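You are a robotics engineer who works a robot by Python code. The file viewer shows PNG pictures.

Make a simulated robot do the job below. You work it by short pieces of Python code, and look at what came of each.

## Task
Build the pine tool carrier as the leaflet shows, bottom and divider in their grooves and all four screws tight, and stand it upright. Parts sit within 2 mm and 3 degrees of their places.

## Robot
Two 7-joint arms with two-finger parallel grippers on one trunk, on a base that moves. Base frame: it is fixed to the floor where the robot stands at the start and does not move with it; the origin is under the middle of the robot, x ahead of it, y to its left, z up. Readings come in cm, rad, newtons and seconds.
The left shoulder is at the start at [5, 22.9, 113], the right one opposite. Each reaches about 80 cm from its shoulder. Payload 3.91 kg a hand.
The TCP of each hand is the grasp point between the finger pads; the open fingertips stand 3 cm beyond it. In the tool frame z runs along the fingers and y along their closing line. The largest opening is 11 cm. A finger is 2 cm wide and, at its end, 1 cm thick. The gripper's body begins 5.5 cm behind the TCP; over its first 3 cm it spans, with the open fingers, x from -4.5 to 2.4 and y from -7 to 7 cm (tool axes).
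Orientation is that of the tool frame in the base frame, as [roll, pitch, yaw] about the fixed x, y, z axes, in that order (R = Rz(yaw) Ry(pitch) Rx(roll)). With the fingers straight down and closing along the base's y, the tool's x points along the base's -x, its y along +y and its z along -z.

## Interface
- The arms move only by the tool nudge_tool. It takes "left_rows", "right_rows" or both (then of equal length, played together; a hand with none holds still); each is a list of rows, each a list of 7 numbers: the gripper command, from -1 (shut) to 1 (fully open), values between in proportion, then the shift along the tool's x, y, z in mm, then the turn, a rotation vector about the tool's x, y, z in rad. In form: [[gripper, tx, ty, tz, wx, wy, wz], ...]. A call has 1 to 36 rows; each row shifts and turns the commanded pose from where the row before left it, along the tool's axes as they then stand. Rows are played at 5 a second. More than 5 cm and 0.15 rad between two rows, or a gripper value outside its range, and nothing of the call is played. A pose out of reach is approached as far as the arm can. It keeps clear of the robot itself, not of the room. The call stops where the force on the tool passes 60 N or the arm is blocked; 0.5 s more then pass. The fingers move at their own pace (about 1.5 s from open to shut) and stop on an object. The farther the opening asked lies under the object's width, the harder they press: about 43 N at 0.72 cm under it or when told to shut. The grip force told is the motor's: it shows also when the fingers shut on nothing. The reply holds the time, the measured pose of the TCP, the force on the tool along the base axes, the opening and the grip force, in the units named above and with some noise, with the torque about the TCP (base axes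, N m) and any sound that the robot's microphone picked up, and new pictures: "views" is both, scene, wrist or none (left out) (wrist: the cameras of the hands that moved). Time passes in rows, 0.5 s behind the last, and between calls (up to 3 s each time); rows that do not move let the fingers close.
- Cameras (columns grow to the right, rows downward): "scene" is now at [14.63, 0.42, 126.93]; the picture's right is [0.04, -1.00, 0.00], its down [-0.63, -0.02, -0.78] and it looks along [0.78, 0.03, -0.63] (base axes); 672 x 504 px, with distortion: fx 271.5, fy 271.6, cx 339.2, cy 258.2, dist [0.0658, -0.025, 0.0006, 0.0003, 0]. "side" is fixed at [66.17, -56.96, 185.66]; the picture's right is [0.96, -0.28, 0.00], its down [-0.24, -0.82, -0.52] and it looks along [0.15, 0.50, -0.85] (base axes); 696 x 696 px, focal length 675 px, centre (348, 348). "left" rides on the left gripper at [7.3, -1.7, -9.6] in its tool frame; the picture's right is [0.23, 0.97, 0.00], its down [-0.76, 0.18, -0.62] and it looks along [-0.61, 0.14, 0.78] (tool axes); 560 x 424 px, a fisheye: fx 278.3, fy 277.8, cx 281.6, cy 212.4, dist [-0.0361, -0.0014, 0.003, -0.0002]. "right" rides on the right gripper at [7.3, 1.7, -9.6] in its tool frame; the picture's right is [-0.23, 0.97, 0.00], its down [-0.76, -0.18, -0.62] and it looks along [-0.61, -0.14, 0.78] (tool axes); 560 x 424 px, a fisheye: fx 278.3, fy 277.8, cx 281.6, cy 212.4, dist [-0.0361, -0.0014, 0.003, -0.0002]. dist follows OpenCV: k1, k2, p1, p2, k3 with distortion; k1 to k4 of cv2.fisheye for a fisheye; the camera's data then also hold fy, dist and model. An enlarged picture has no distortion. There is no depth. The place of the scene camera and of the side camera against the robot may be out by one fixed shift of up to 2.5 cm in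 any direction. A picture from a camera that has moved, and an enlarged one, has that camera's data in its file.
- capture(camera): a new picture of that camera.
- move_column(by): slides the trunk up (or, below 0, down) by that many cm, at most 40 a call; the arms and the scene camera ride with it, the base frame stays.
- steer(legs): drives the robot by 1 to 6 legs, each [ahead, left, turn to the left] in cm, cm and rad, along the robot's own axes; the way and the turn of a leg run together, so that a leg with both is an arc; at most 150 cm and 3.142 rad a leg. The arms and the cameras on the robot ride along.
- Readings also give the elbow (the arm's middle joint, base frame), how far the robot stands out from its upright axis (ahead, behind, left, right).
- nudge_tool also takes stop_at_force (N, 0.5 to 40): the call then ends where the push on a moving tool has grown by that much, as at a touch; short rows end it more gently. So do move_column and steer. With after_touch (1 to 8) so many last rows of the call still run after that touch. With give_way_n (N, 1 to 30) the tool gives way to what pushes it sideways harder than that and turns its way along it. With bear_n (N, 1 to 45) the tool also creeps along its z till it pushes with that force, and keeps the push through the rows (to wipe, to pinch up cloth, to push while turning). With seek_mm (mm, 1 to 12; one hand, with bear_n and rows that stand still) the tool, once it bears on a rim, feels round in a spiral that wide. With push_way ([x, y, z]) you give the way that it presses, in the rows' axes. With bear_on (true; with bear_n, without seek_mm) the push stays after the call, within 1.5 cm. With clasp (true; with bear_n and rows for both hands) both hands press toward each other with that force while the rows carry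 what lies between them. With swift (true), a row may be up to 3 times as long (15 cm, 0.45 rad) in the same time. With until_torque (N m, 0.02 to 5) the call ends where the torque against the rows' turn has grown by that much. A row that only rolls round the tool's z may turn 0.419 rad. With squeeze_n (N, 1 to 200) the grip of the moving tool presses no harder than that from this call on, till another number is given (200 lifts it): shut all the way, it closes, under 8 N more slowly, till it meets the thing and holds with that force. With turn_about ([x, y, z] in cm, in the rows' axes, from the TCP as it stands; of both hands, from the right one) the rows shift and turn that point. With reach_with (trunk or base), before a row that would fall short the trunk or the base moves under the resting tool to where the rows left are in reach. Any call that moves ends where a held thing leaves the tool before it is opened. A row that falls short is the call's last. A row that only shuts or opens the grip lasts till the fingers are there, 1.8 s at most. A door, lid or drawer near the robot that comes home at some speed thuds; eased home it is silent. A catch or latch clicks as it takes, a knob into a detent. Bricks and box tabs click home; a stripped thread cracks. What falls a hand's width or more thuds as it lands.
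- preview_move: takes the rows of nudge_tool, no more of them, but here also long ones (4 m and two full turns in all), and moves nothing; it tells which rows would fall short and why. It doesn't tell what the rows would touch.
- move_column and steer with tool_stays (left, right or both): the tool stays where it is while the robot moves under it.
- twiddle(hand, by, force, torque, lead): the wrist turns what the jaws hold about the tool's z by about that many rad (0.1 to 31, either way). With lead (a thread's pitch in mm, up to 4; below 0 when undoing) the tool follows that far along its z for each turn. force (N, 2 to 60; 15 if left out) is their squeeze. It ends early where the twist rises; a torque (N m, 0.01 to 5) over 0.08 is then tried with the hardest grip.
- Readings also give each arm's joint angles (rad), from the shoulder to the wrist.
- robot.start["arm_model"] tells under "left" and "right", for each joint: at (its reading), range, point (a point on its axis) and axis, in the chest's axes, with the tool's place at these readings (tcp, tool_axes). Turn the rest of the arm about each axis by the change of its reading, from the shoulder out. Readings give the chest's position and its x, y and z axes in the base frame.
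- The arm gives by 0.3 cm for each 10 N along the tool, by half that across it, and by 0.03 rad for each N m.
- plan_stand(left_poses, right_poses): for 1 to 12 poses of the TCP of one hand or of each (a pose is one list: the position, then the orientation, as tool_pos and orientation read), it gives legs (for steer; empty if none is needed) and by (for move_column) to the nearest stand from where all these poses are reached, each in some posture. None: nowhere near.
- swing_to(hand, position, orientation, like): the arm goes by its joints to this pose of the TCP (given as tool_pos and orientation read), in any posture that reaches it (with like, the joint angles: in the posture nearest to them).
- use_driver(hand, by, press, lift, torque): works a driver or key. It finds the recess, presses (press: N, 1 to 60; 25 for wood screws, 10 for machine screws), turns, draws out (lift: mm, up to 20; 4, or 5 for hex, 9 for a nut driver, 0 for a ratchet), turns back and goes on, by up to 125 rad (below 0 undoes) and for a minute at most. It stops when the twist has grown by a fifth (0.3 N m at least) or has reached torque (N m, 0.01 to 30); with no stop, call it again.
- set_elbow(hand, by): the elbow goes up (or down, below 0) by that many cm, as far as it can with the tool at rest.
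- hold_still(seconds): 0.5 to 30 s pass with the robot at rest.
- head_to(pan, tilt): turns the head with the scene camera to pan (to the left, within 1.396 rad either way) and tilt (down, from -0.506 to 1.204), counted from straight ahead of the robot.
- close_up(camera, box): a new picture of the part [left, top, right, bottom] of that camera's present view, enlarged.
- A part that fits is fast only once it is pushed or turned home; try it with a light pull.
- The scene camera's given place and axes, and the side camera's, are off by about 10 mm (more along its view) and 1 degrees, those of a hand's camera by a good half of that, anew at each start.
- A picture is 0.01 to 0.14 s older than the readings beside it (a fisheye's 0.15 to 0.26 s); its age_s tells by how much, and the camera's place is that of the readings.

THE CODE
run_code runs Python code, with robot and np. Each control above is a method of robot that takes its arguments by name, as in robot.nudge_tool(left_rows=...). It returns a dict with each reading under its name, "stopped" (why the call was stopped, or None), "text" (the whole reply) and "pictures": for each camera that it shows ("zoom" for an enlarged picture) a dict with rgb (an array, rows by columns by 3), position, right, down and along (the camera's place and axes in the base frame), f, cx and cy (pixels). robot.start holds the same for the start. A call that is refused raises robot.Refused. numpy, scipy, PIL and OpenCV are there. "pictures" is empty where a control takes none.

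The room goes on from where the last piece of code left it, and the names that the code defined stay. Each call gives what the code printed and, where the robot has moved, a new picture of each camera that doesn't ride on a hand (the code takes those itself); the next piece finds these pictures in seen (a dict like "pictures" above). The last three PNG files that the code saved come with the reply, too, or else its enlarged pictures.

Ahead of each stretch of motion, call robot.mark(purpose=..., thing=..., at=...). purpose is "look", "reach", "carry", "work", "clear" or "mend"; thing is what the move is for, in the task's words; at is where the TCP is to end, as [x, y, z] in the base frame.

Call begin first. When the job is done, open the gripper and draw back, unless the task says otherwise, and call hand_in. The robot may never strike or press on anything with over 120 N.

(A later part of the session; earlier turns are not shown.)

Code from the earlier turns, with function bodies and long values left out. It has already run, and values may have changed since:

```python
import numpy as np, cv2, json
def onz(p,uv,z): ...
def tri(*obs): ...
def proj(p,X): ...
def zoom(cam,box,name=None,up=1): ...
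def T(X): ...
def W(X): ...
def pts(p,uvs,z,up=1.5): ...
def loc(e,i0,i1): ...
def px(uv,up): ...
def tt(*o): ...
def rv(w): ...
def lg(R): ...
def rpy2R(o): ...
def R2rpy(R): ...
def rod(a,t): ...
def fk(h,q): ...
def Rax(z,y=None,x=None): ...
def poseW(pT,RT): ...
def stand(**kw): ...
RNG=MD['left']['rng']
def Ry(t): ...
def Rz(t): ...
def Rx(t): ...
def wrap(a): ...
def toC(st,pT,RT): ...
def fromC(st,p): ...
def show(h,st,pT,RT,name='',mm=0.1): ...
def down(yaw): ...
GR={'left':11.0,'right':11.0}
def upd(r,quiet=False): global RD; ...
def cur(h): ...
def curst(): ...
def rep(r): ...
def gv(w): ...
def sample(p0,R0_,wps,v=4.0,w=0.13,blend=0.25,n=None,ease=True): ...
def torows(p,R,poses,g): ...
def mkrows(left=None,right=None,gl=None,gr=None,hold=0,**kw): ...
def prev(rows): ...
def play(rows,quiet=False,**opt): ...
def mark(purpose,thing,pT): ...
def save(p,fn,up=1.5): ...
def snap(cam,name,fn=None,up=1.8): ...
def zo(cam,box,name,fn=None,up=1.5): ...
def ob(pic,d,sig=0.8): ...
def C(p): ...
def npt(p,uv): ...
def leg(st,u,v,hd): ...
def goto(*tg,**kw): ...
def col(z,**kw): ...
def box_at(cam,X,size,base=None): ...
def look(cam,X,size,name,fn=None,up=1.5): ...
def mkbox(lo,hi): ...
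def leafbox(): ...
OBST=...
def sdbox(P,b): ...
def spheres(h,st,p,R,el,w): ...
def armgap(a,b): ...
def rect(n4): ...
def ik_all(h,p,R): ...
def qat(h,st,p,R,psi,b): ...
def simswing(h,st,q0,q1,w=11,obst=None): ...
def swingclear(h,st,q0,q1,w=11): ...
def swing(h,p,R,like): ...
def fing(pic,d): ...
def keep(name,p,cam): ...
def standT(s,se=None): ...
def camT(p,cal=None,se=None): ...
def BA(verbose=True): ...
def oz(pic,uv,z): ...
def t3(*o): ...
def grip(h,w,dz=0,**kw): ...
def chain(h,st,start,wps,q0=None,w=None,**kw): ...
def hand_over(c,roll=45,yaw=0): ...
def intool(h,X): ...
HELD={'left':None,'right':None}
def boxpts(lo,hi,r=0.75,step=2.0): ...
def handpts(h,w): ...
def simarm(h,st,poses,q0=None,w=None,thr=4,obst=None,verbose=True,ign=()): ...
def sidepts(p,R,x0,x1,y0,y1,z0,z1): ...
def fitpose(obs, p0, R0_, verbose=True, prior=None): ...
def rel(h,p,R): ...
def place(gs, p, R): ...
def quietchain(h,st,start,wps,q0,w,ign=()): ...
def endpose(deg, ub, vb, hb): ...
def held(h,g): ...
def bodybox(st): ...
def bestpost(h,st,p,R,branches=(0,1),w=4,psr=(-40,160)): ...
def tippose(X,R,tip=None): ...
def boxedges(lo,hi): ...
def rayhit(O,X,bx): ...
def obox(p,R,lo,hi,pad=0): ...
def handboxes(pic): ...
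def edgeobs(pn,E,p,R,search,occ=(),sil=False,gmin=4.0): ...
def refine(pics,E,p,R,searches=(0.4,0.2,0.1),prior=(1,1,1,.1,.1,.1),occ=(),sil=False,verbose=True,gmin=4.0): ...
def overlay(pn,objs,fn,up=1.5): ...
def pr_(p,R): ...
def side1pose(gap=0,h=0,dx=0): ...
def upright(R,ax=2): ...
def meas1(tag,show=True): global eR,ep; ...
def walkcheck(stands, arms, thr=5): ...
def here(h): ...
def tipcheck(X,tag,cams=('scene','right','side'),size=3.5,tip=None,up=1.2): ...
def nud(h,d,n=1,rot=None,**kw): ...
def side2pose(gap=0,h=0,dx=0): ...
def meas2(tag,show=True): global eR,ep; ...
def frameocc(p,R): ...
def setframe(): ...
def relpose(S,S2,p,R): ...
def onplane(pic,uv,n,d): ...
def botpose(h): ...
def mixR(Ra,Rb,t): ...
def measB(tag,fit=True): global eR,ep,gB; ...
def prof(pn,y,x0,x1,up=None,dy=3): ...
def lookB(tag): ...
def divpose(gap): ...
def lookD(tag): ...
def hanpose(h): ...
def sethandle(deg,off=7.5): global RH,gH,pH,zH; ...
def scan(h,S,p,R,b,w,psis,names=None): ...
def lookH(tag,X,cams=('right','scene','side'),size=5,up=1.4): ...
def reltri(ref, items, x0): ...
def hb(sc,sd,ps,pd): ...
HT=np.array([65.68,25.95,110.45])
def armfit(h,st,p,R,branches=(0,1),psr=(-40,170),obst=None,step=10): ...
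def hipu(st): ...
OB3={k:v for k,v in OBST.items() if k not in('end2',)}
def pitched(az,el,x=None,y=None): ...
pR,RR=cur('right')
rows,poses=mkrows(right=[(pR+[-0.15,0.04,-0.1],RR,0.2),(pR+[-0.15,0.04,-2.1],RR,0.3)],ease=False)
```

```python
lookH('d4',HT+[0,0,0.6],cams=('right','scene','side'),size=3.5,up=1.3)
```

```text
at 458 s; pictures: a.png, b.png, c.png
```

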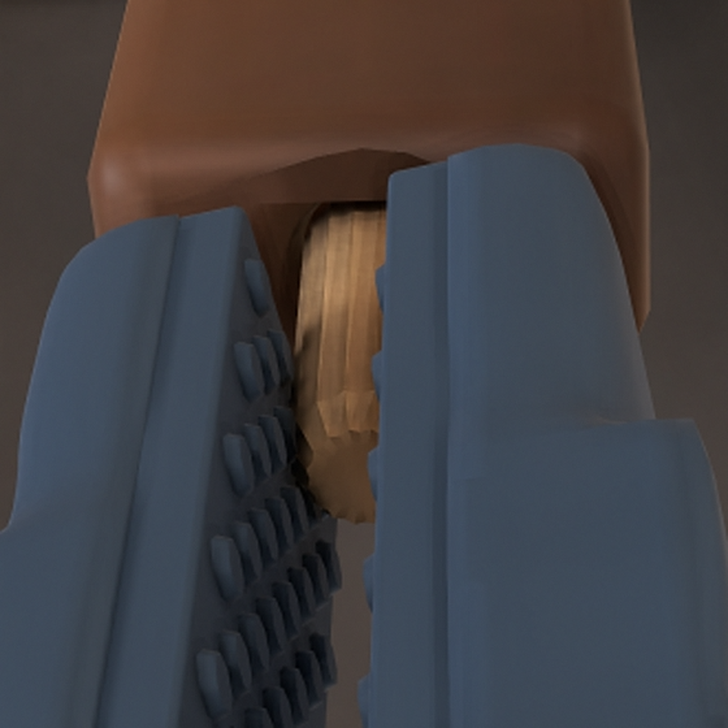

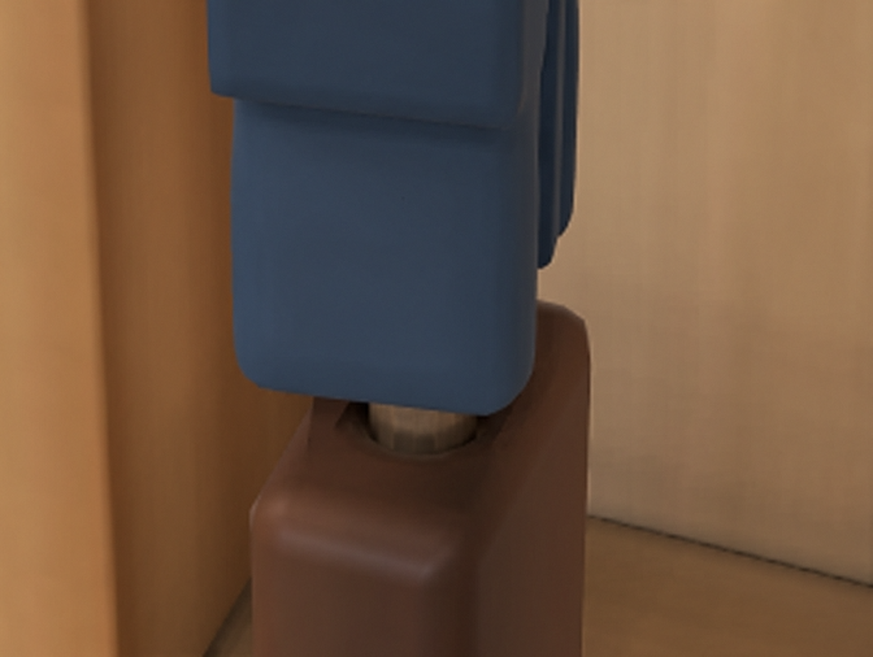

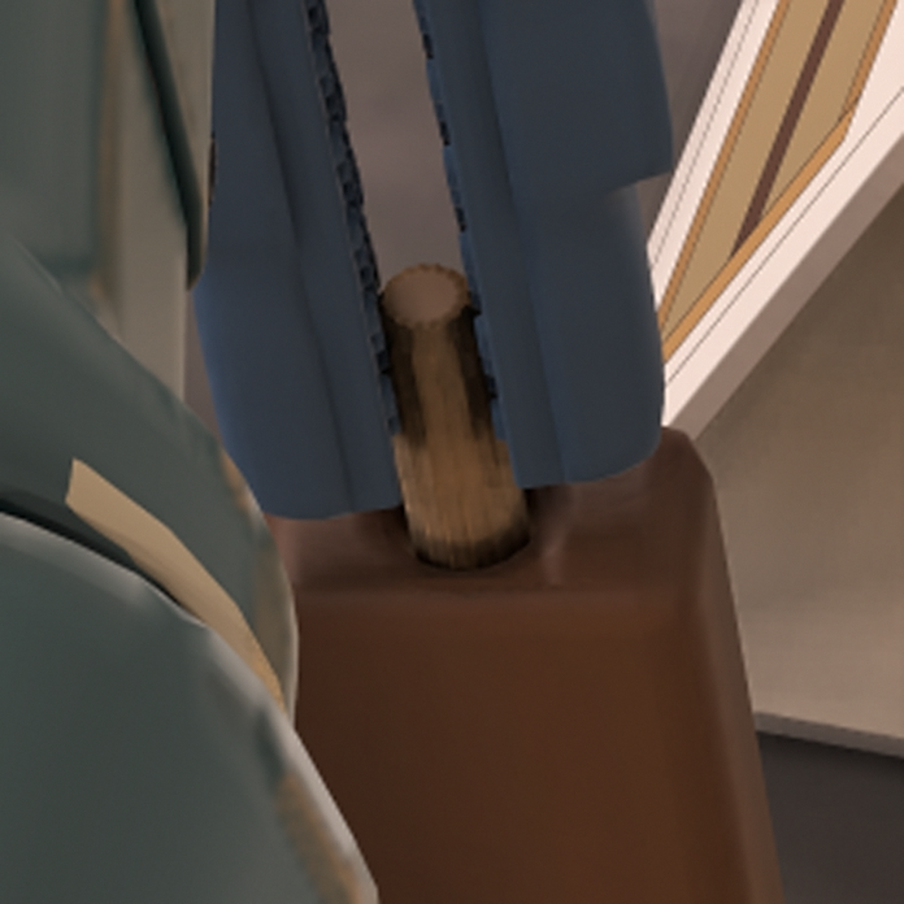

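```python
mark('work','dowel',np.array([65.81,26.1,114.45]))
HELD['right']=None
rows=[[gv(1.5),0,0,0,0,0,0],[gv(1.5),0,0,-8,0,0,0],[gv(1.5),0,0,-8,0,0,0],[-1,0,0,0,0,0,0]]
r=upd(robot.nudge_tool(right_rows=rows));GR['right']=0
```

```text
t 460.1 stopped: None | stand [ 23.4   9.4  15.4 125.7]
 L p[ 47.25  49.51 118.96] z[0.42, -0.473, -0.775] x[0.486, -0.604, 0.632] w0.87 g0.1 F[ 0.04 -0.51 -0.1 ] M[-0.    0.01  0.01]
    q[ 1.55  1.76 -1.26  2.18  2.17 -1.26  2.42] el[ 10.  62. 126.]
 R p[ 65.63  26.12 116.03] z[-0.006, -0.008, -1.0] x[-0.176, 0.984, -0.007] w0.01 g31.6 F[ 0.67  0.19 -0.2 ] M[0.02 0.03 0.02]
    q[ 1.78  0.07 -1.55  1.36 -1.36  1.66 -0.18] el[ 63.  -3. 132.]
  > right joints allow a turn about the tool's z of: [3.665, -2.793]
at 460 s; pictures: scene, side
```

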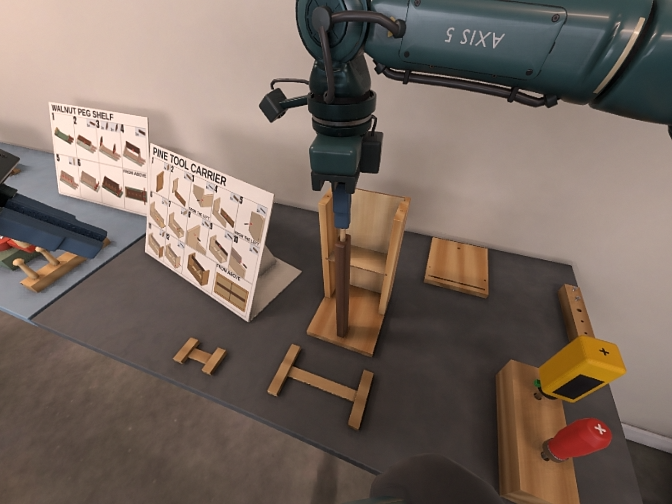

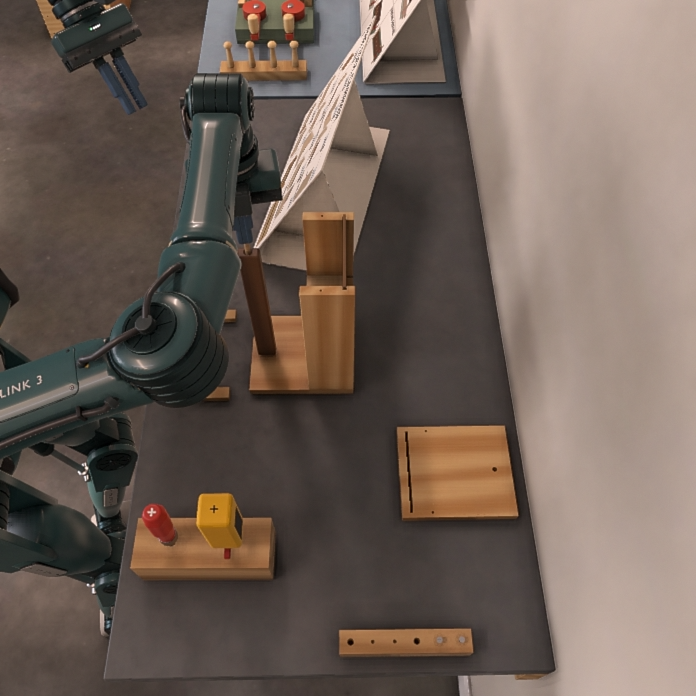

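```python
lookH('d5',HT+[0,0,1.6],cams=('right','scene','side'),size=3.5,up=1.1)
```

```text
at 460 s; pictures: a.png, b.png, c.png
```

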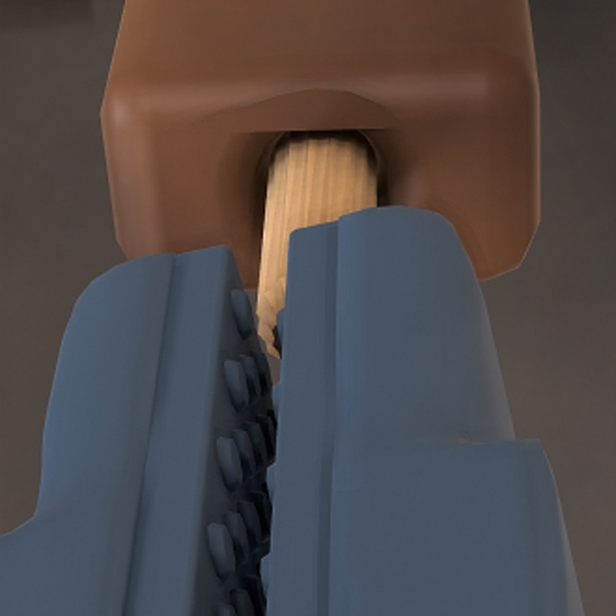

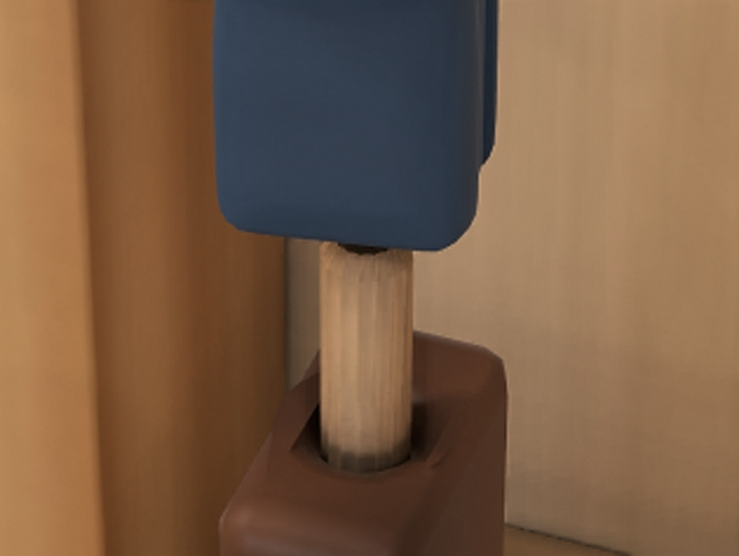

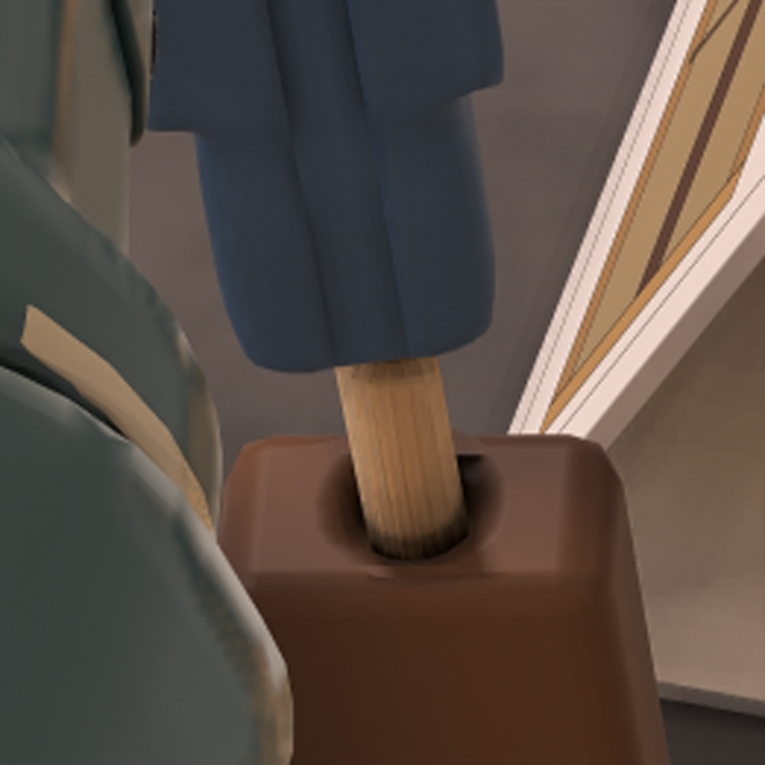

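```python
r=upd(robot.nudge_tool(right_rows=[[-1,0,0,0,0,0,0]]*14,bear_n=45))
print(r.get('right_mean force'))
```

```text
t 463.2 stopped: None | stand [ 23.1   9.4  15.4 125.6]
 L p[ 46.99  49.49 119.12] z[0.423, -0.472, -0.773] x[0.485, -0.603, 0.633] w0.87 g0.1 F[-0.18  0.26 -0.6 ] M[-0.02  0.05 -0.01]
    q[ 1.55  1.76 -1.26  2.18  2.17 -1.26  2.42] el[ 10.  62. 126.]
 R p[ 65.59  26.22 114.36] z[0.008, 0.013, -1.0] x[-0.175, 0.985, 0.011] w0.01 g31.9 F[ 0.45 -0.49 44.3 ] M[-0.   -0.06  0.02]
    q[ 1.75  0.09 -1.57  1.39 -1.4   1.61 -0.17] el[ 64.  -4. 131.]
  > right joints allow a turn about the tool's z of: [3.665, -2.793]
[0.18, -0.76, 31.37]
at 463 s; pictures: scene, side
```

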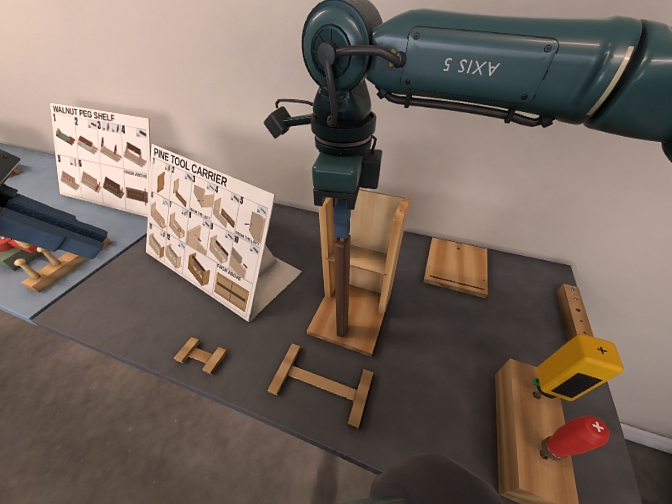

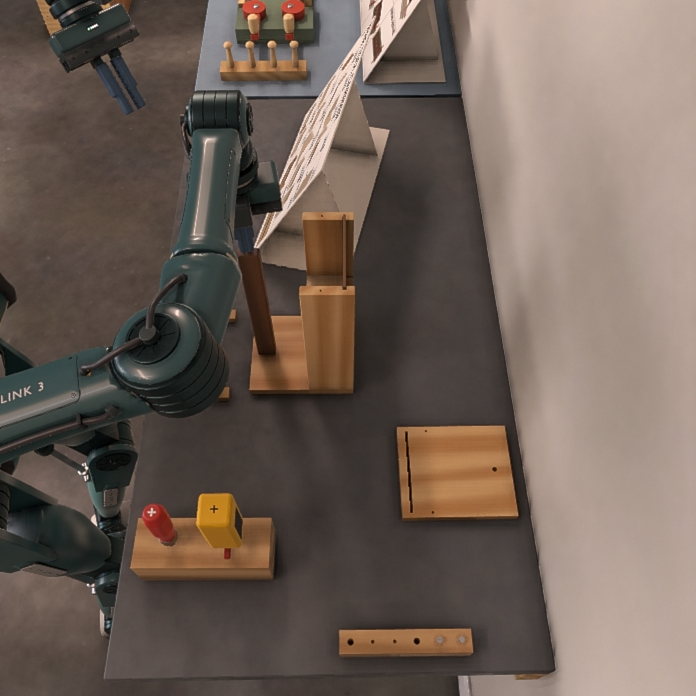

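```python
lookH('d6',HT+[0,0,0.6],cams=('right','scene','side'),size=3.5,up=1.1)
```

```text
at 463 s; pictures: a.png, b.png, c.png
```

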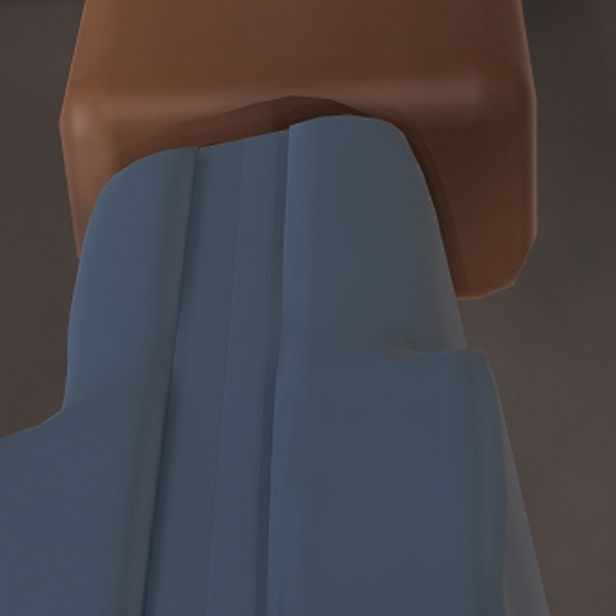

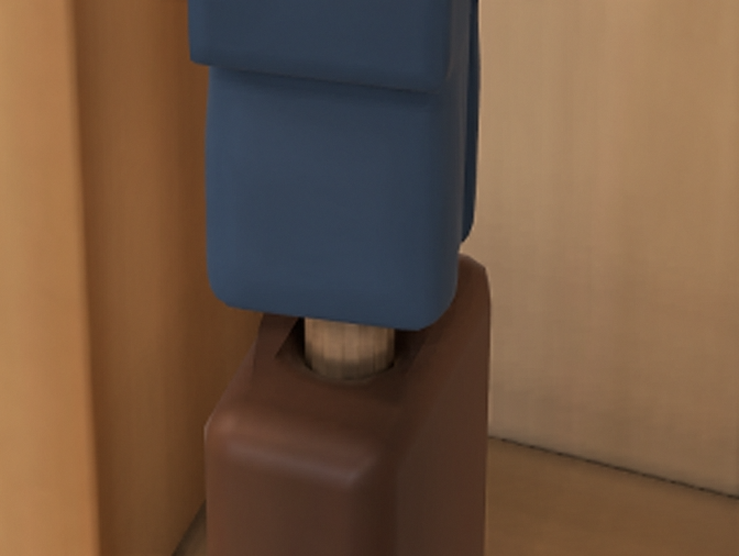

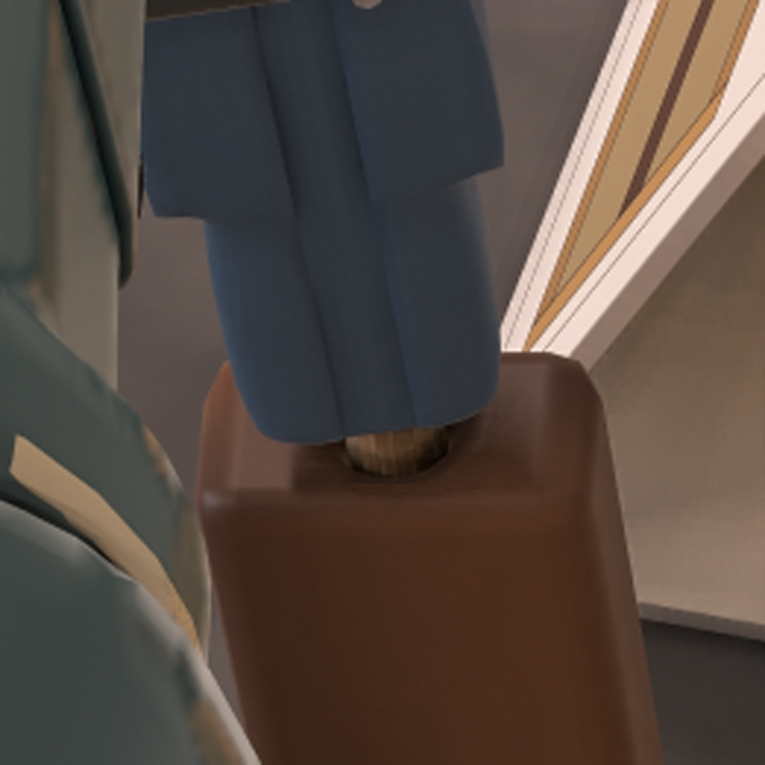

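```python
pts=[oz('e2a',uv,83.5) for uv in [(90,181),(651,172),(721,643),(117,653),(598,400)]]
print(np.round(pts,2));E2c=np.mean(pts[:4],0);e2yaw=np.degrees(np.arctan2(*((pts[1]-pts[0]+pts[2]-pts[3])[[1,0]])));print(E2c,e2yaw)
def slp(c,a,tau):
    t=np.radians(tau);R=Rz(np.radians(a))@Rax([np.sin(t),0,-np.cos(t)],x=[1,0,0]);return np.array([c[0],c[1],c[2] if len(c)>2 else 83.5])+[0,0,0.4]-R@np.array([-0.6,0,2.6]),R
st=curst();pR,RR=cur('right')
OBST['handle']=mkbox([64.1,24.9,83.5],[67.4,27.1,111.5])
w1=[(pR+[0,-0.5,4.5],RR,2.5),(np.array([71,9,117.]),slp([0,0],65,8)[1]),(np.array([85,3,102.]),slp([0,0],20,25)[1]),slp([E2c[0]-0.5,E2c[1],87.5],0,33),slp([E2c[0]-0.5,E2c[1],84.2],0,33)+(2.0,)]
o,e,q=chain('right',st,(pR,RR),w1,w=10.5)
path=[((94,3.6),12,31),((90.5,2.5),45,24),((86.5,2.5),90,16),((82.5,4),135,15),((79,5.5),180,15)]
w2=[slp(c,a,t) for c,a,t in path]
o2,e2,q2=chain('right',st,slp([E2c[0]-0.5,E2c[1]],0,33),w2,q0=q,w=10.5,ign=[('end2','finger'),('table','finger')])
w3=[slp((70,6.3),180,15),slp((49.5,6.3),180,18)]
o3,e3,q3=chain('right',st,e2,w3,q0=q2,w=10.5,ign=[('end2','finger'),('table','finger')])
for oo in (o,o2,o3):
    for k in range(0,len(oo),5): print(k,np.round(oo[k][0],2),np.round(oo[k][1]),round(oo[k][2]))
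```

```text
[[ 87.68  11.58  83.5 ]
 [105.26  11.8   83.5 ]
 [105.35  -3.23  83.5 ]
 [ 87.78  -3.41  83.5 ]
 [102.68   4.26  83.5 ]]
[96.52  4.18 83.5 ] 0.6530931316592055
right n 22 end q [ 1.26  0.36 -1.81  0.81 -2.11  0.76  1.09] el [ 64. -13. 116.] psi 103 min margin 0.34 maxstep 0.18 {('handle', 'finger'): (3.4, 0), ('table', 'finger'): (2.3, 21), ('end2', 'finger'): (0.8, 21), ('yel', 'forearm'): (3.3, 21)}
right n 27 end q [ 1.26  0.38 -1.72  0.9  -1.45  1.37 -2.38] el [ 64. -13. 116.] psi 98 min margin 0.62 maxstep 0.23 {('yel', 'forearm'): (2.9, 0)}
right n 10 end q [ 1.14  0.64 -1.87  2.06 -1.83  1.21 -1.42] el [ 61. -22. 114.] psi 100 min margin 0.46 maxstep 0.20 {('yel', 'forearm'): (-0.8, 7), ('red', 'forearm'): (1.8, 9)}
0 [ 1.76  0.09 -1.56  1.39 -1.39  1.62 -0.17] [ 64.  -4. 132.] 113
5 [ 1.8   0.43 -1.51  1.65 -1.37  1.62  0.1 ] [ 64. -15. 132.] 105
10 [ 1.71  0.77 -1.64  1.77 -1.61  1.36  0.46] [ 62. -25. 129.] 96
15 [ 1.49  0.71 -1.75  1.47 -2.    1.02  0.93] [ 63. -23. 123.] 98
20 [ 1.27  0.37 -1.81  0.82 -2.11  0.76  1.1 ] [ 64. -13. 116.] 103
0 [ 1.25  0.36 -1.81  0.81 -2.11  0.73  1.06] [ 63. -13. 116.] 103
5 [ 1.25  0.56 -1.76  0.99 -1.72  0.67  0.2 ] [ 63. -19. 117.] 99
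10 [ 1.23  0.56 -1.68  0.92 -1.4   0.89 -0.7 ] [ 63. -19. 116.] 95
15 [ 1.24  0.5  -1.68  0.85 -1.33  1.11 -1.36] [ 63. -17. 116.] 95
20 [ 1.24  0.44 -1.67  0.85 -1.38  1.27 -1.91] [ 63. -15. 116.] 95
25 [ 1.26  0.39 -1.72  0.89 -1.44  1.37 -2.36] [ 64. -13. 116.] 98
0 [ 1.26  0.41 -1.72  0.95 -1.46  1.36 -2.35] [ 64. -14. 116.] 98
5 [ 1.22  0.64 -1.8   1.76 -1.65  1.24 -1.75] [ 62. -21. 116.] 100
at 463 s; pictures: none, as the robot has not moved
```

```python
for pp in [slp([96,4.2],0,33),w2[2],w2[4],slp((65,6.3),180,15),slp((57,6.3),180,16),w3[1]]:
    print(scan('right',st,*pp,1,10.5,[100,110,120,130,140,150,160]))
q0=qat('right',st,*slp([96,4.2],0,33),135,1);print(q0)
o2,e2,q2=chain('right',st,slp([E2c[0]-0.5,E2c[1]],0,33),w2,q0=q0,w=10.5,ign=[('end2','finger'),('table','finger')],thr=7)
o3,e3,q3=chain('right',st,e2,w3,q0=q2,w=10.5,ign=[('end2','finger'),('table','finger')],thr=7)
```

```text
[(100, 0.71, 2.4), (110, 0.63, 3.6), (120, 0.44, 4.4), (130, 0.27, 5.2), (140, 0.09, 6.0), (150, -0.07, 6.6), (160, -0.24, 7.2)]
[(100, 0.78, 4.8), (110, 0.59, 5.8), (120, 0.4, 6.8), (130, 0.21, 7.6), (140, 0.03, 8.3), (150, -0.14, 8.7), (160, -0.3, 8.9)]
[(100, 0.62, 4.0), (110, 0.6, 5.2), (120, 0.44, 6.2), (130, 0.27, 7.2), (140, 0.1, 8.0), (150, -0.07, 8.0), (160, -0.23, 8.0)]
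[(100, 0.75, 0.1), (110, 0.58, 1.4), (120, 0.39, 2.8), (130, 0.22, 4.1), (140, 0.06, 5.0), (150, -0.08, 5.9), (160, -0.21, 6.7)]
[(100, 0.64, -0.7), (110, 0.55, 0.7), (120, 0.36, 2.1), (130, 0.2, 3.5), (140, 0.06, 4.5), (150, -0.07, 5.5), (160, -0.19, 6.3)]
[(100, 0.46, -0.1), (110, 0.46, 0.8), (120, 0.34, 2.1), (130, 0.19, 3.6), (140, 0.06, 5.0), (150, -0.05, 6.1), (160, -0.15, 7.2)]
[ 1.43  0.24 -2.38  0.78 -1.69  0.54  1.2 ]
right n 27 end q [ 1.37  0.36 -1.98  0.9  -1.22  1.27 -2.41] el [ 64. -12. 119.] psi 112 min margin 0.18 maxstep 0.27 {('end2', 'body'): (5.6, 0), ('yel', 'forearm'): (5.4, 26), ('side1', 'cam'): (6.8, 18), ('side1', 'finger'): (5.9, 26), ('side1', 'body'): (6.0, 26), ('end1', 'finger'): (6.4, 26), ('bot', 'finger'): (6.9, 26)}
right n 10 end q [ 1.34  0.57 -2.09  2.06 -1.74  1.04 -1.38] el [ 63. -19. 119.] psi 112 min margin 0.46 maxstep 0.20 {('end1', 'finger'): (5.7, 4), ('side1', 'finger'): (5.3, 2), ('side1', 'body'): (5.3, 3), ('side1', 'wrist'): (6.0, 3), ('bot', 'finger'): (6.8, 1), ('bot', 'body'): (6.5, 2), ('dvd', 'body'): (6.4, 3), ('yel', 'forearm'): (0.7, 7), ('block', 'finger'): (4.1, 3), ('block', 'body'): (5.0, 6), ('side1', 'forearm'): (6.8, 3), ('yel', 'finger'): (5.5, 4), ('yel', 'body'): (5.7, 6), ('spacers', 'finger'): (5.0, 9), ('yel', 'wrist'): (6.4, 5), ('red', 'finger'): (5.8, 7), ('red', 'body'): (6.0, 9), ('red', 'forearm'): (3.7, 9), ('self', 'cam'): (5.2, 9)}
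at 463 s; pictures: none, as the robot has not moved
```

```python
import io,contextlib
allp=sample(*slp([E2c[0]-0.5,E2c[1]],0,33),w2+w3)
def minclear(o,st,names,kinds=(4,5)):
    m=99
    for q,e,ps,P,rad,kind in o:
        k=np.isin(kind,kinds)
        for n in names: m=min(m,(sdbox(P[k],OBST[n])-rad[k]).min())
    return round(m,1)
def selfclear(o,st):
    return round(min((sdbox(P[kind!=5],bodybox(st))-rad[kind!=5]).min() for q,e,ps,P,rad,kind in o),1)
def mmargin(o): return round(min(np.minimum(q-RNG[:,0],RNG[:,1]-q).min() for q,*_ in o),2)
for S in [(23.4,9.4,15.4,128),(23,18,15,126),(23,24,15,126),(23,30,15,126),(23,24,5,126),(25,30,5,126),(25,36,0,126),(22,22,25,126),(23,28,15,128)]:
    for psi in (95,110):
        r=ik_all('right',*toC(S,*allp[0]))
        if r is None: print(S,'no');break
        o=simarm('right',S,allp,q0=qat('right',S,*allp[0],psi,1),w=10.5,verbose=False)
        print(S,psi,len(o),len(allp),'drv',minclear(o,S,['yel','red']),'frame',minclear(o,S,['side1','handle','dvd']),'self',selfclear(o,S),'m',mmargin(o),'q4min',round(min(x[0][3] for x in o),2),np.round(o[-1][1]))
```

```text
(23.4, 9.4, 15.4, 128) 95 35 35 drv -0.8 frame 6.8 self 4.9 m 0.51 q4min 0.73 [ 60. -22. 114.]
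(23.4, 9.4, 15.4, 128) 110 35 35 drv 0.0 frame 6.8 self 4.9 m 0.51 q4min 0.73 [ 62. -21. 117.]
(23, 18, 15, 126) 95 35 35 drv -0.1 frame 6.8 self 3.1 m 0.34 q4min 0.89 [ 57. -21. 116.]
(23, 18, 15, 126) 110 35 35 drv 0.3 frame 6.8 self 3.1 m 0.34 q4min 0.89 [ 57. -21. 117.]
(23, 24, 15, 126) 95 35 35 drv 0.8 frame 6.8 self 1.7 m 0.29 q4min 0.86 [ 53. -20. 118.]
(23, 24, 15, 126) 110 35 35 drv 1.2 frame 6.8 self 1.7 m 0.29 q4min 0.86 [ 53. -20. 119.]
(23, 30, 15, 126) 95 35 35 drv 1.8 frame 6.8 self 4.6 m 0.29 q4min 0.77 [ 48. -18. 121.]
(23, 30, 15, 126) 110 35 35 drv 2.3 frame 6.8 self 4.6 m 0.29 q4min 0.77 [ 49. -17. 122.]
(23, 24, 5, 126) 95 35 35 drv 0.5 frame 6.8 self 5.0 m 0.39 q4min 0.42 [ 49. -21. 116.]
(23, 24, 5, 126) 110 35 35 drv 1.2 frame 6.8 self 5.0 m 0.39 q4min 0.42 [ 51. -20. 118.]
(25, 30, 5, 126) 95 35 35 drv 0.9 frame 6.8 self 3.5 m 0.34 q4min 0.61 [ 47. -19. 119.]
(25, 30, 5, 126) 110 35 35 drv 1.7 frame 6.8 self 3.5 m 0.34 q4min 0.61 [ 47. -19. 119.]
right row 7 out of reach
(25, 36, 0, 126) 95 7 35 drv 3.2 frame 9.3 self 17.6 m 0.26 q4min 0.29 [ 57.   3. 115.]
right row 7 out of reach
(25, 36, 0, 126) 110 7 35 drv 3.7 frame 9.2 self 17.9 m 0.26 q4min 0.29 [ 57.   3. 115.]
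(22, 22, 25, 126) 95 35 35 drv 1.0 frame 6.8 self 0.4 m 0.23 q4min 1.04 [ 56. -20. 119.]
(22, 22, 25, 126) 110 35 35 drv 1.8 frame 6.8 self 0.4 m 0.23 q4min 1.04 [ 58. -19. 121.]
(23, 28, 15, 128) 95 35 35 drv 1.7 frame 6.8 self 3.1 m 0.34 q4min 0.73 [ 50. -18. 121.]
(23, 28, 15, 128) 110 35 35 drv 2.3 frame 6.8 self 3.1 m 0.34 q4min 0.73 [ 51. -18. 122.]
at 463 s; pictures: none, as the robot has not moved
```

```python
print(OBST['yel'],OBST['red'])
# End-2 frames: origin at bottom edge centre, outer face; X, Y (to top edge), Z (to inner face)
def e2flat(c,yawY):
    a=np.radians(yawY);Y=np.array([np.cos(a),np.sin(a),0]);Z=np.array([0,0,1.]);R=np.stack([np.cross(Y,Z),Y,Z],1);return np.array([c[0],c[1],82.])-8.75*Y,R
def e2top(h=0):
    Y=np.array([-1.,0.003,0]);Y/=np.linalg.norm(Y);Z=np.array([0,0,-1.]);R=np.stack([np.cross(Y,Z),Y,Z],1);return np.array([80.55,25.98,111.95+h]),R
def pinchpose(p,R,side,ang,depth=2.0):
    # TCP 'depth' inside the top edge, 'side' cm to +v of the middle, hand yawed by ang
    d=-R[:,1];l=np.cross([0,0,1.],d);a=np.radians(ang);z=np.cos(a)*d+np.sin(a)*l
    return p+R@np.array([0,17.5-depth,0.75])+side*l,Rax(z,y=[0,0,-1.])
for ub in (-5,-8,-11):
  for zc in (118,125.7):
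    S=(ub,10.2,15.4,zc)
    for ang in (0,-15,-30):
        p0,R0_=e2flat((48.6,6.3),180);pp,Rp=pinchpose(p0,R0_,4.5,ang);g=(Rp.T@(p0-pp),Rp.T@R0_)
        pf,Rf=place(g,*e2top(2))
        print(S,ang,armfit('left',S,pp-8*Rp[:,2],Rp,obst=OB3),armfit('left',S,pp,Rp,obst=OB3),armfit('left',S,pf,Rf,obst=OB3),armfit('right',S,np.array([64.5,24.7,114.]),pitched(45,38),obst=OB3))
```

```text
(array([63.3 , -8.55, 96.85]), array([[1., 0., 0.],
       [0., 1., 0.],
       [0., 0., 1.]]), array([2.2 , 2.15, 7.85])) (array([54.5 , -8.3 , 95.25]), array([[1., 0., 0.],
       [0., 1., 0.],
       [0., 0., 1.]]), array([1.6 , 1.6 , 6.35]))
(-5, 10.2, 15.4, 118) 0 (0.05, 130, 0, 23.5) (0.39, 90, 1, 16.6) (0.46, 100, 0, 12.6) (0.72, 100, 1, 15.2)
(-5, 10.2, 15.4, 118) -15 (0.24, 90, 1, 23.6) (0.53, 90, 1, 15.9) (0.3, 100, 0, 13.5) (0.72, 100, 1, 15.2)
(-5, 10.2, 15.4, 118) -30 (0.52, 100, 1, 20.9) (0.62, 90, 1, 14.0) (0.08, 100, 0, 14.3) (0.72, 100, 1, 15.2)
(-5, 10.2, 15.4, 125.7) 0 (0.05, 120, 1, 24.6) (0.26, 90, 1, 16.6) (0.42, 100, 0, 12.6) (0.74, 90, 1, 15.2)
(-5, 10.2, 15.4, 125.7) -15 (0.24, 100, 1, 23.6) (0.38, 100, 1, 15.9) (0.27, 90, 0, 13.5) (0.74, 90, 1, 15.2)
(-5, 10.2, 15.4, 125.7) -30 (0.44, 100, 1, 20.9) (0.48, 100, 1, 14.0) (0.01, 100, 0, 14.3) (0.74, 90, 1, 15.2)
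(-8, 10.2, 15.4, 118) 0 (0.25, 80, 1, 24.6) (0.36, 80, 1, 16.6) (0.36, 100, 0, 12.6) (0.64, 100, 1, 15.2)
(-8, 10.2, 15.4, 118) -15 (0.43, 90, 1, 23.6) (0.48, 90, 1, 15.9) (0.19, 100, 0, 13.5) (0.64, 100, 1, 15.2)
(-8, 10.2, 15.4, 118) -30 (0.63, 100, 1, 20.9) (0.58, 90, 1, 14.0) (-9,) (0.64, 100, 1, 15.2)
(-8, 10.2, 15.4, 125.7) 0 (0.25, 100, 1, 24.6) (0.2, 90, 1, 16.6) (0.31, 100, 0, 12.6) (0.66, 100, 1, 15.2)
(-8, 10.2, 15.4, 125.7) -15 (0.41, 100, 1, 23.6) (0.35, 90, 1, 15.9) (0.13, 100, 0, 13.5) (0.66, 100, 1, 15.2)
(-8, 10.2, 15.4, 125.7) -30 (0.53, 100, 1, 20.9) (0.42, 90, 1, 14.0) (-9,) (0.66, 100, 1, 15.2)
(-11, 10.2, 15.4, 118) 0 (0.41, 90, 1, 24.6) (0.31, 80, 1, 16.6) (0.21, 100, 0, 12.6) (0.5, 100, 1, 15.2)
(-11, 10.2, 15.4, 118) -15 (0.57, 100, 1, 23.6) (0.44, 80, 1, 15.9) (-9,) (0.5, 100, 1, 15.2)
(-11, 10.2, 15.4, 118) -30 (0.65, 100, 1, 20.9) (0.53, 80, 1, 14.0) (-9,) (0.5, 100, 1, 15.2)
(-11, 10.2, 15.4, 125.7) 0 (0.27, 100, 1, 24.6) (0.11, 70, 1, 16.6) (0.1, 100, 1, 12.6) (0.54, 100, 1, 15.2)
(-11, 10.2, 15.4, 125.7) -15 (0.46, 100, 1, 23.6) (0.27, 80, 1, 15.9) (-9,) (0.54, 100, 1, 15.2)
(-11, 10.2, 15.4, 125.7) -30 (0.58, 100, 1, 20.9) (0.35, 80, 1, 14.0) (-9,) (0.54, 100, 1, 15.2)
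at 463 s; pictures: none, as the robot has not moved
```

```python
st=curst();pR,RR=cur('right');off=np.array([0,0,2.0])
hv=slp([E2c[0]-0.3,E2c[1],85.0],0.6,33)
w1=[(pR+[0,-0.5,3.5],RR,2.5),(np.array([71,8,117.]),slp([0,0],65,8)[1]),(np.array([85,3,103.]),slp([0,0],20,25)[1]),(hv[0]+[-0.5,0,3],hv[1]),hv+(2.0,)]
o,e,q=chain('right',st,(pR,RR),w1,w=10.5)
rows,poses=mkrows(right=[(w[0]+off,)+tuple(w[1:]) for w in w1],gr=10.5)
for k in (0,1): rows['right_rows'][k][0]=-1.0
print(len(rows['right_rows']));prev(rows)
mark('reach','end panel',hv[0]);r=play(rows);print(hv[0])
```

```text
right n 21 end q [ 1.28  0.37 -1.81  0.82 -2.1   0.76  1.08] el [ 64. -13. 117.] psi 103 min margin 0.36 maxstep 0.17 {('handle', 'finger'): (3.4, 0), ('end2', 'finger'): (1.6, 20), ('table', 'finger'): (3.1, 20), ('yel', 'forearm'): (3.9, 20)}
22
preview: every row is in reach
t 468.1 stopped: None | stand [ 23.5   9.6  15.4 125.7]
 L p[ 47.32  49.67 118.97] z[0.419, -0.475, -0.774] x[0.485, -0.604, 0.633] w0.87 g0.2 F[-0.16 -0.15 -0.1 ] M[-0.02 -0.04 -0.02]
    q[ 1.55  1.76 -1.26  2.17  2.17 -1.27  2.42] el[ 10.  62. 126.]
 R p[94.99  3.75 87.53] z[0.539, -0.01, -0.842] x[0.842, 0.021, 0.539] w10.49 g0.0 F[-0.96  0.45  0.4 ] M[-0.03  0.02 -0.01]
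    q[ 1.24  0.39 -1.74  0.85 -2.16  0.81  1.06] el[ 64. -14. 116.]
  > right joints allow a turn about the tool's z of: [2.094, -4.189]
[95.3   4.17 87.91]
at 468 s; pictures: scene, side
```

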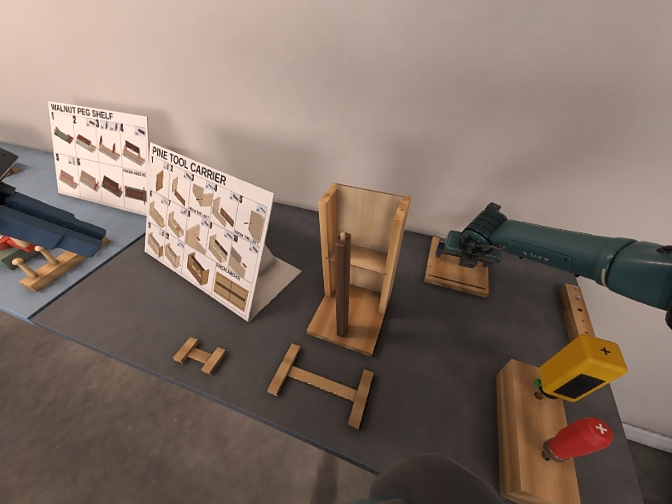

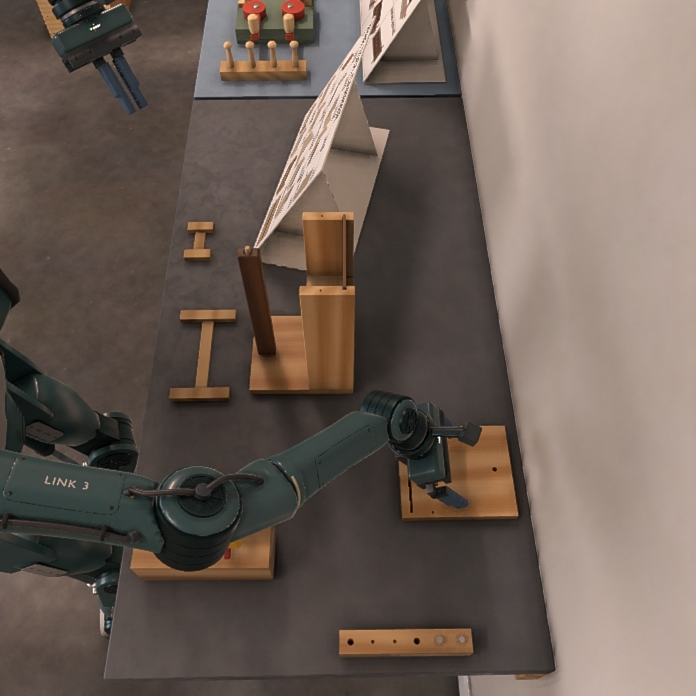

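```python
look('side',HT+[0,0,0.6],3.5,'f_d_side');look('scene',HT+[0,0,0.6],3.5,'f_d_sc')
pR,RR=cur('right');c0=[E2c[0]-0.3,E2c[1]]
s0=slp(c0+[83.4],0.6,33)
pw=slp([0,0],0,26)[1].T@np.array([0,0,-1.])
ps=[(pR+(s0[0]-pR)*k/3,s0[1]) for k in (1,2,3)]+[s0]*2
path=[((94,3.6,83.4),12,31),((90.5,2.5,83.4),45,24),((86.5,2.5,83.4),90,17)]
ps+=sample(*s0,[slp(c,a,t) for c,a,t in path],v=1.5,w=0.11)
rows=torows(pR,RR,ps,10.5);print(len(rows))
prev({'right_rows':rows})
mark('work','end panel',ps[-1][0])
r=upd(robot.nudge_tool(right_rows=rows,bear_n=12,push_way=[float(x) for x in pw]))
print(ps[-1][0])
```

```text
22
preview: every row is in reach
t 472.7 stopped: None | stand [ 23.4   9.5  15.4 125.5]
 L p[ 47.22  49.54 119.02] z[0.42, -0.475, -0.773] x[0.485, -0.603, 0.633] w0.87 g0.1 F[0.37 0.52 0.8 ] M[-0.05 -0.    0.  ]
    q[ 1.55  1.76 -1.26  2.17  2.17 -1.27  2.42] el[ 10.  62. 126.]
 R p[86.91  2.38 86.67] z[0.008, 0.303, -0.953] x[0.016, 0.953, 0.303] w10.44 g0.1 F[4.52 0.58 9.7 ] M[ 0.01  0.13 -0.21]
    q[ 1.19  0.53 -1.56  0.86 -1.42  1.05 -1.06] el[ 63. -18. 115.]
  > right joints allow a turn about the tool's z of: [4.189, -1.92]
[86.5   2.31 86.46]
at 473 s; pictures: scene, side, 833_zoom.png, 835_zoom.png
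```

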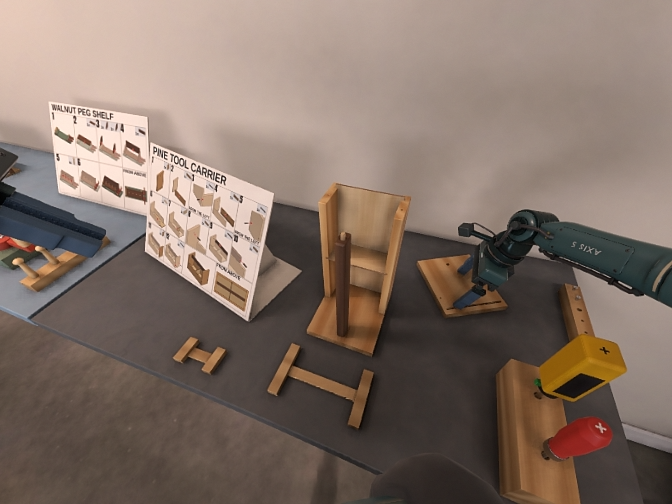

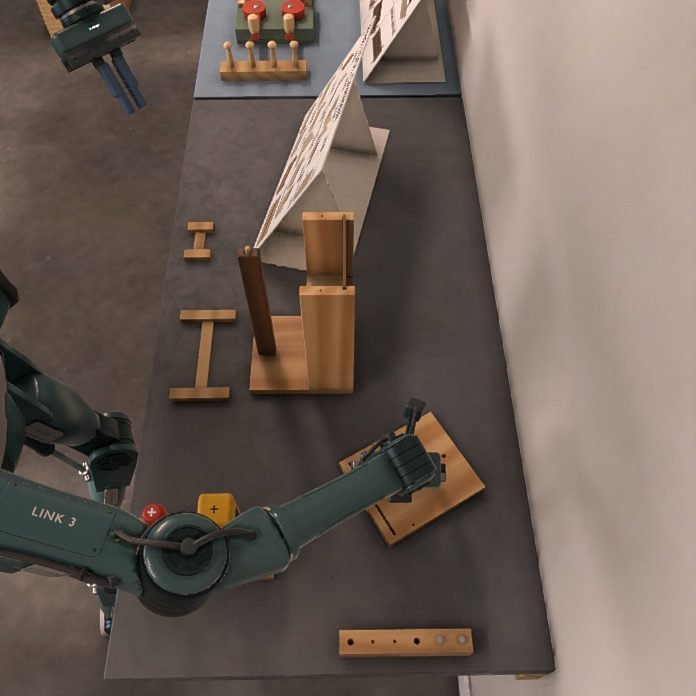

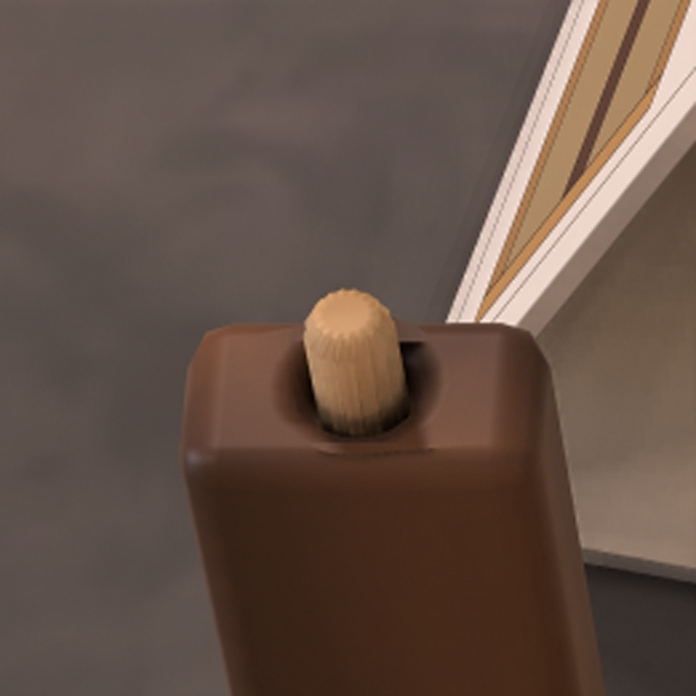

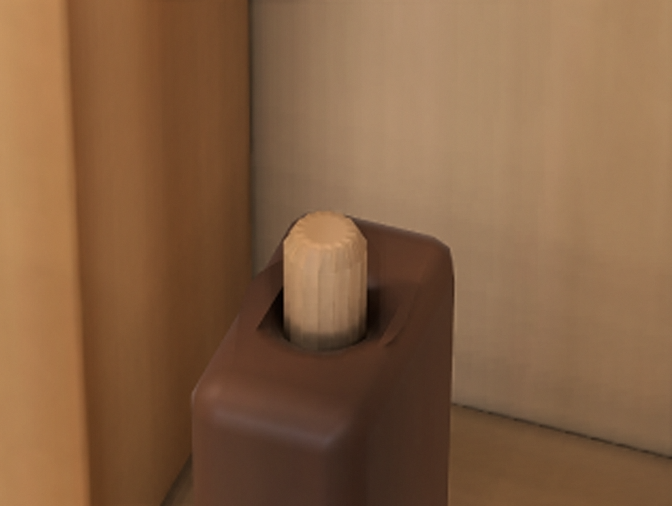

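```python
zo('side',[330,395,500,560],'e2b','a.png',1.2)
zo('scene',[405,215,545,330],'e2c','b.png',1.4)
snap('right','e2d','c.png',1.5)
```

```text
at 473 s; pictures: a.png, b.png, c.png
```

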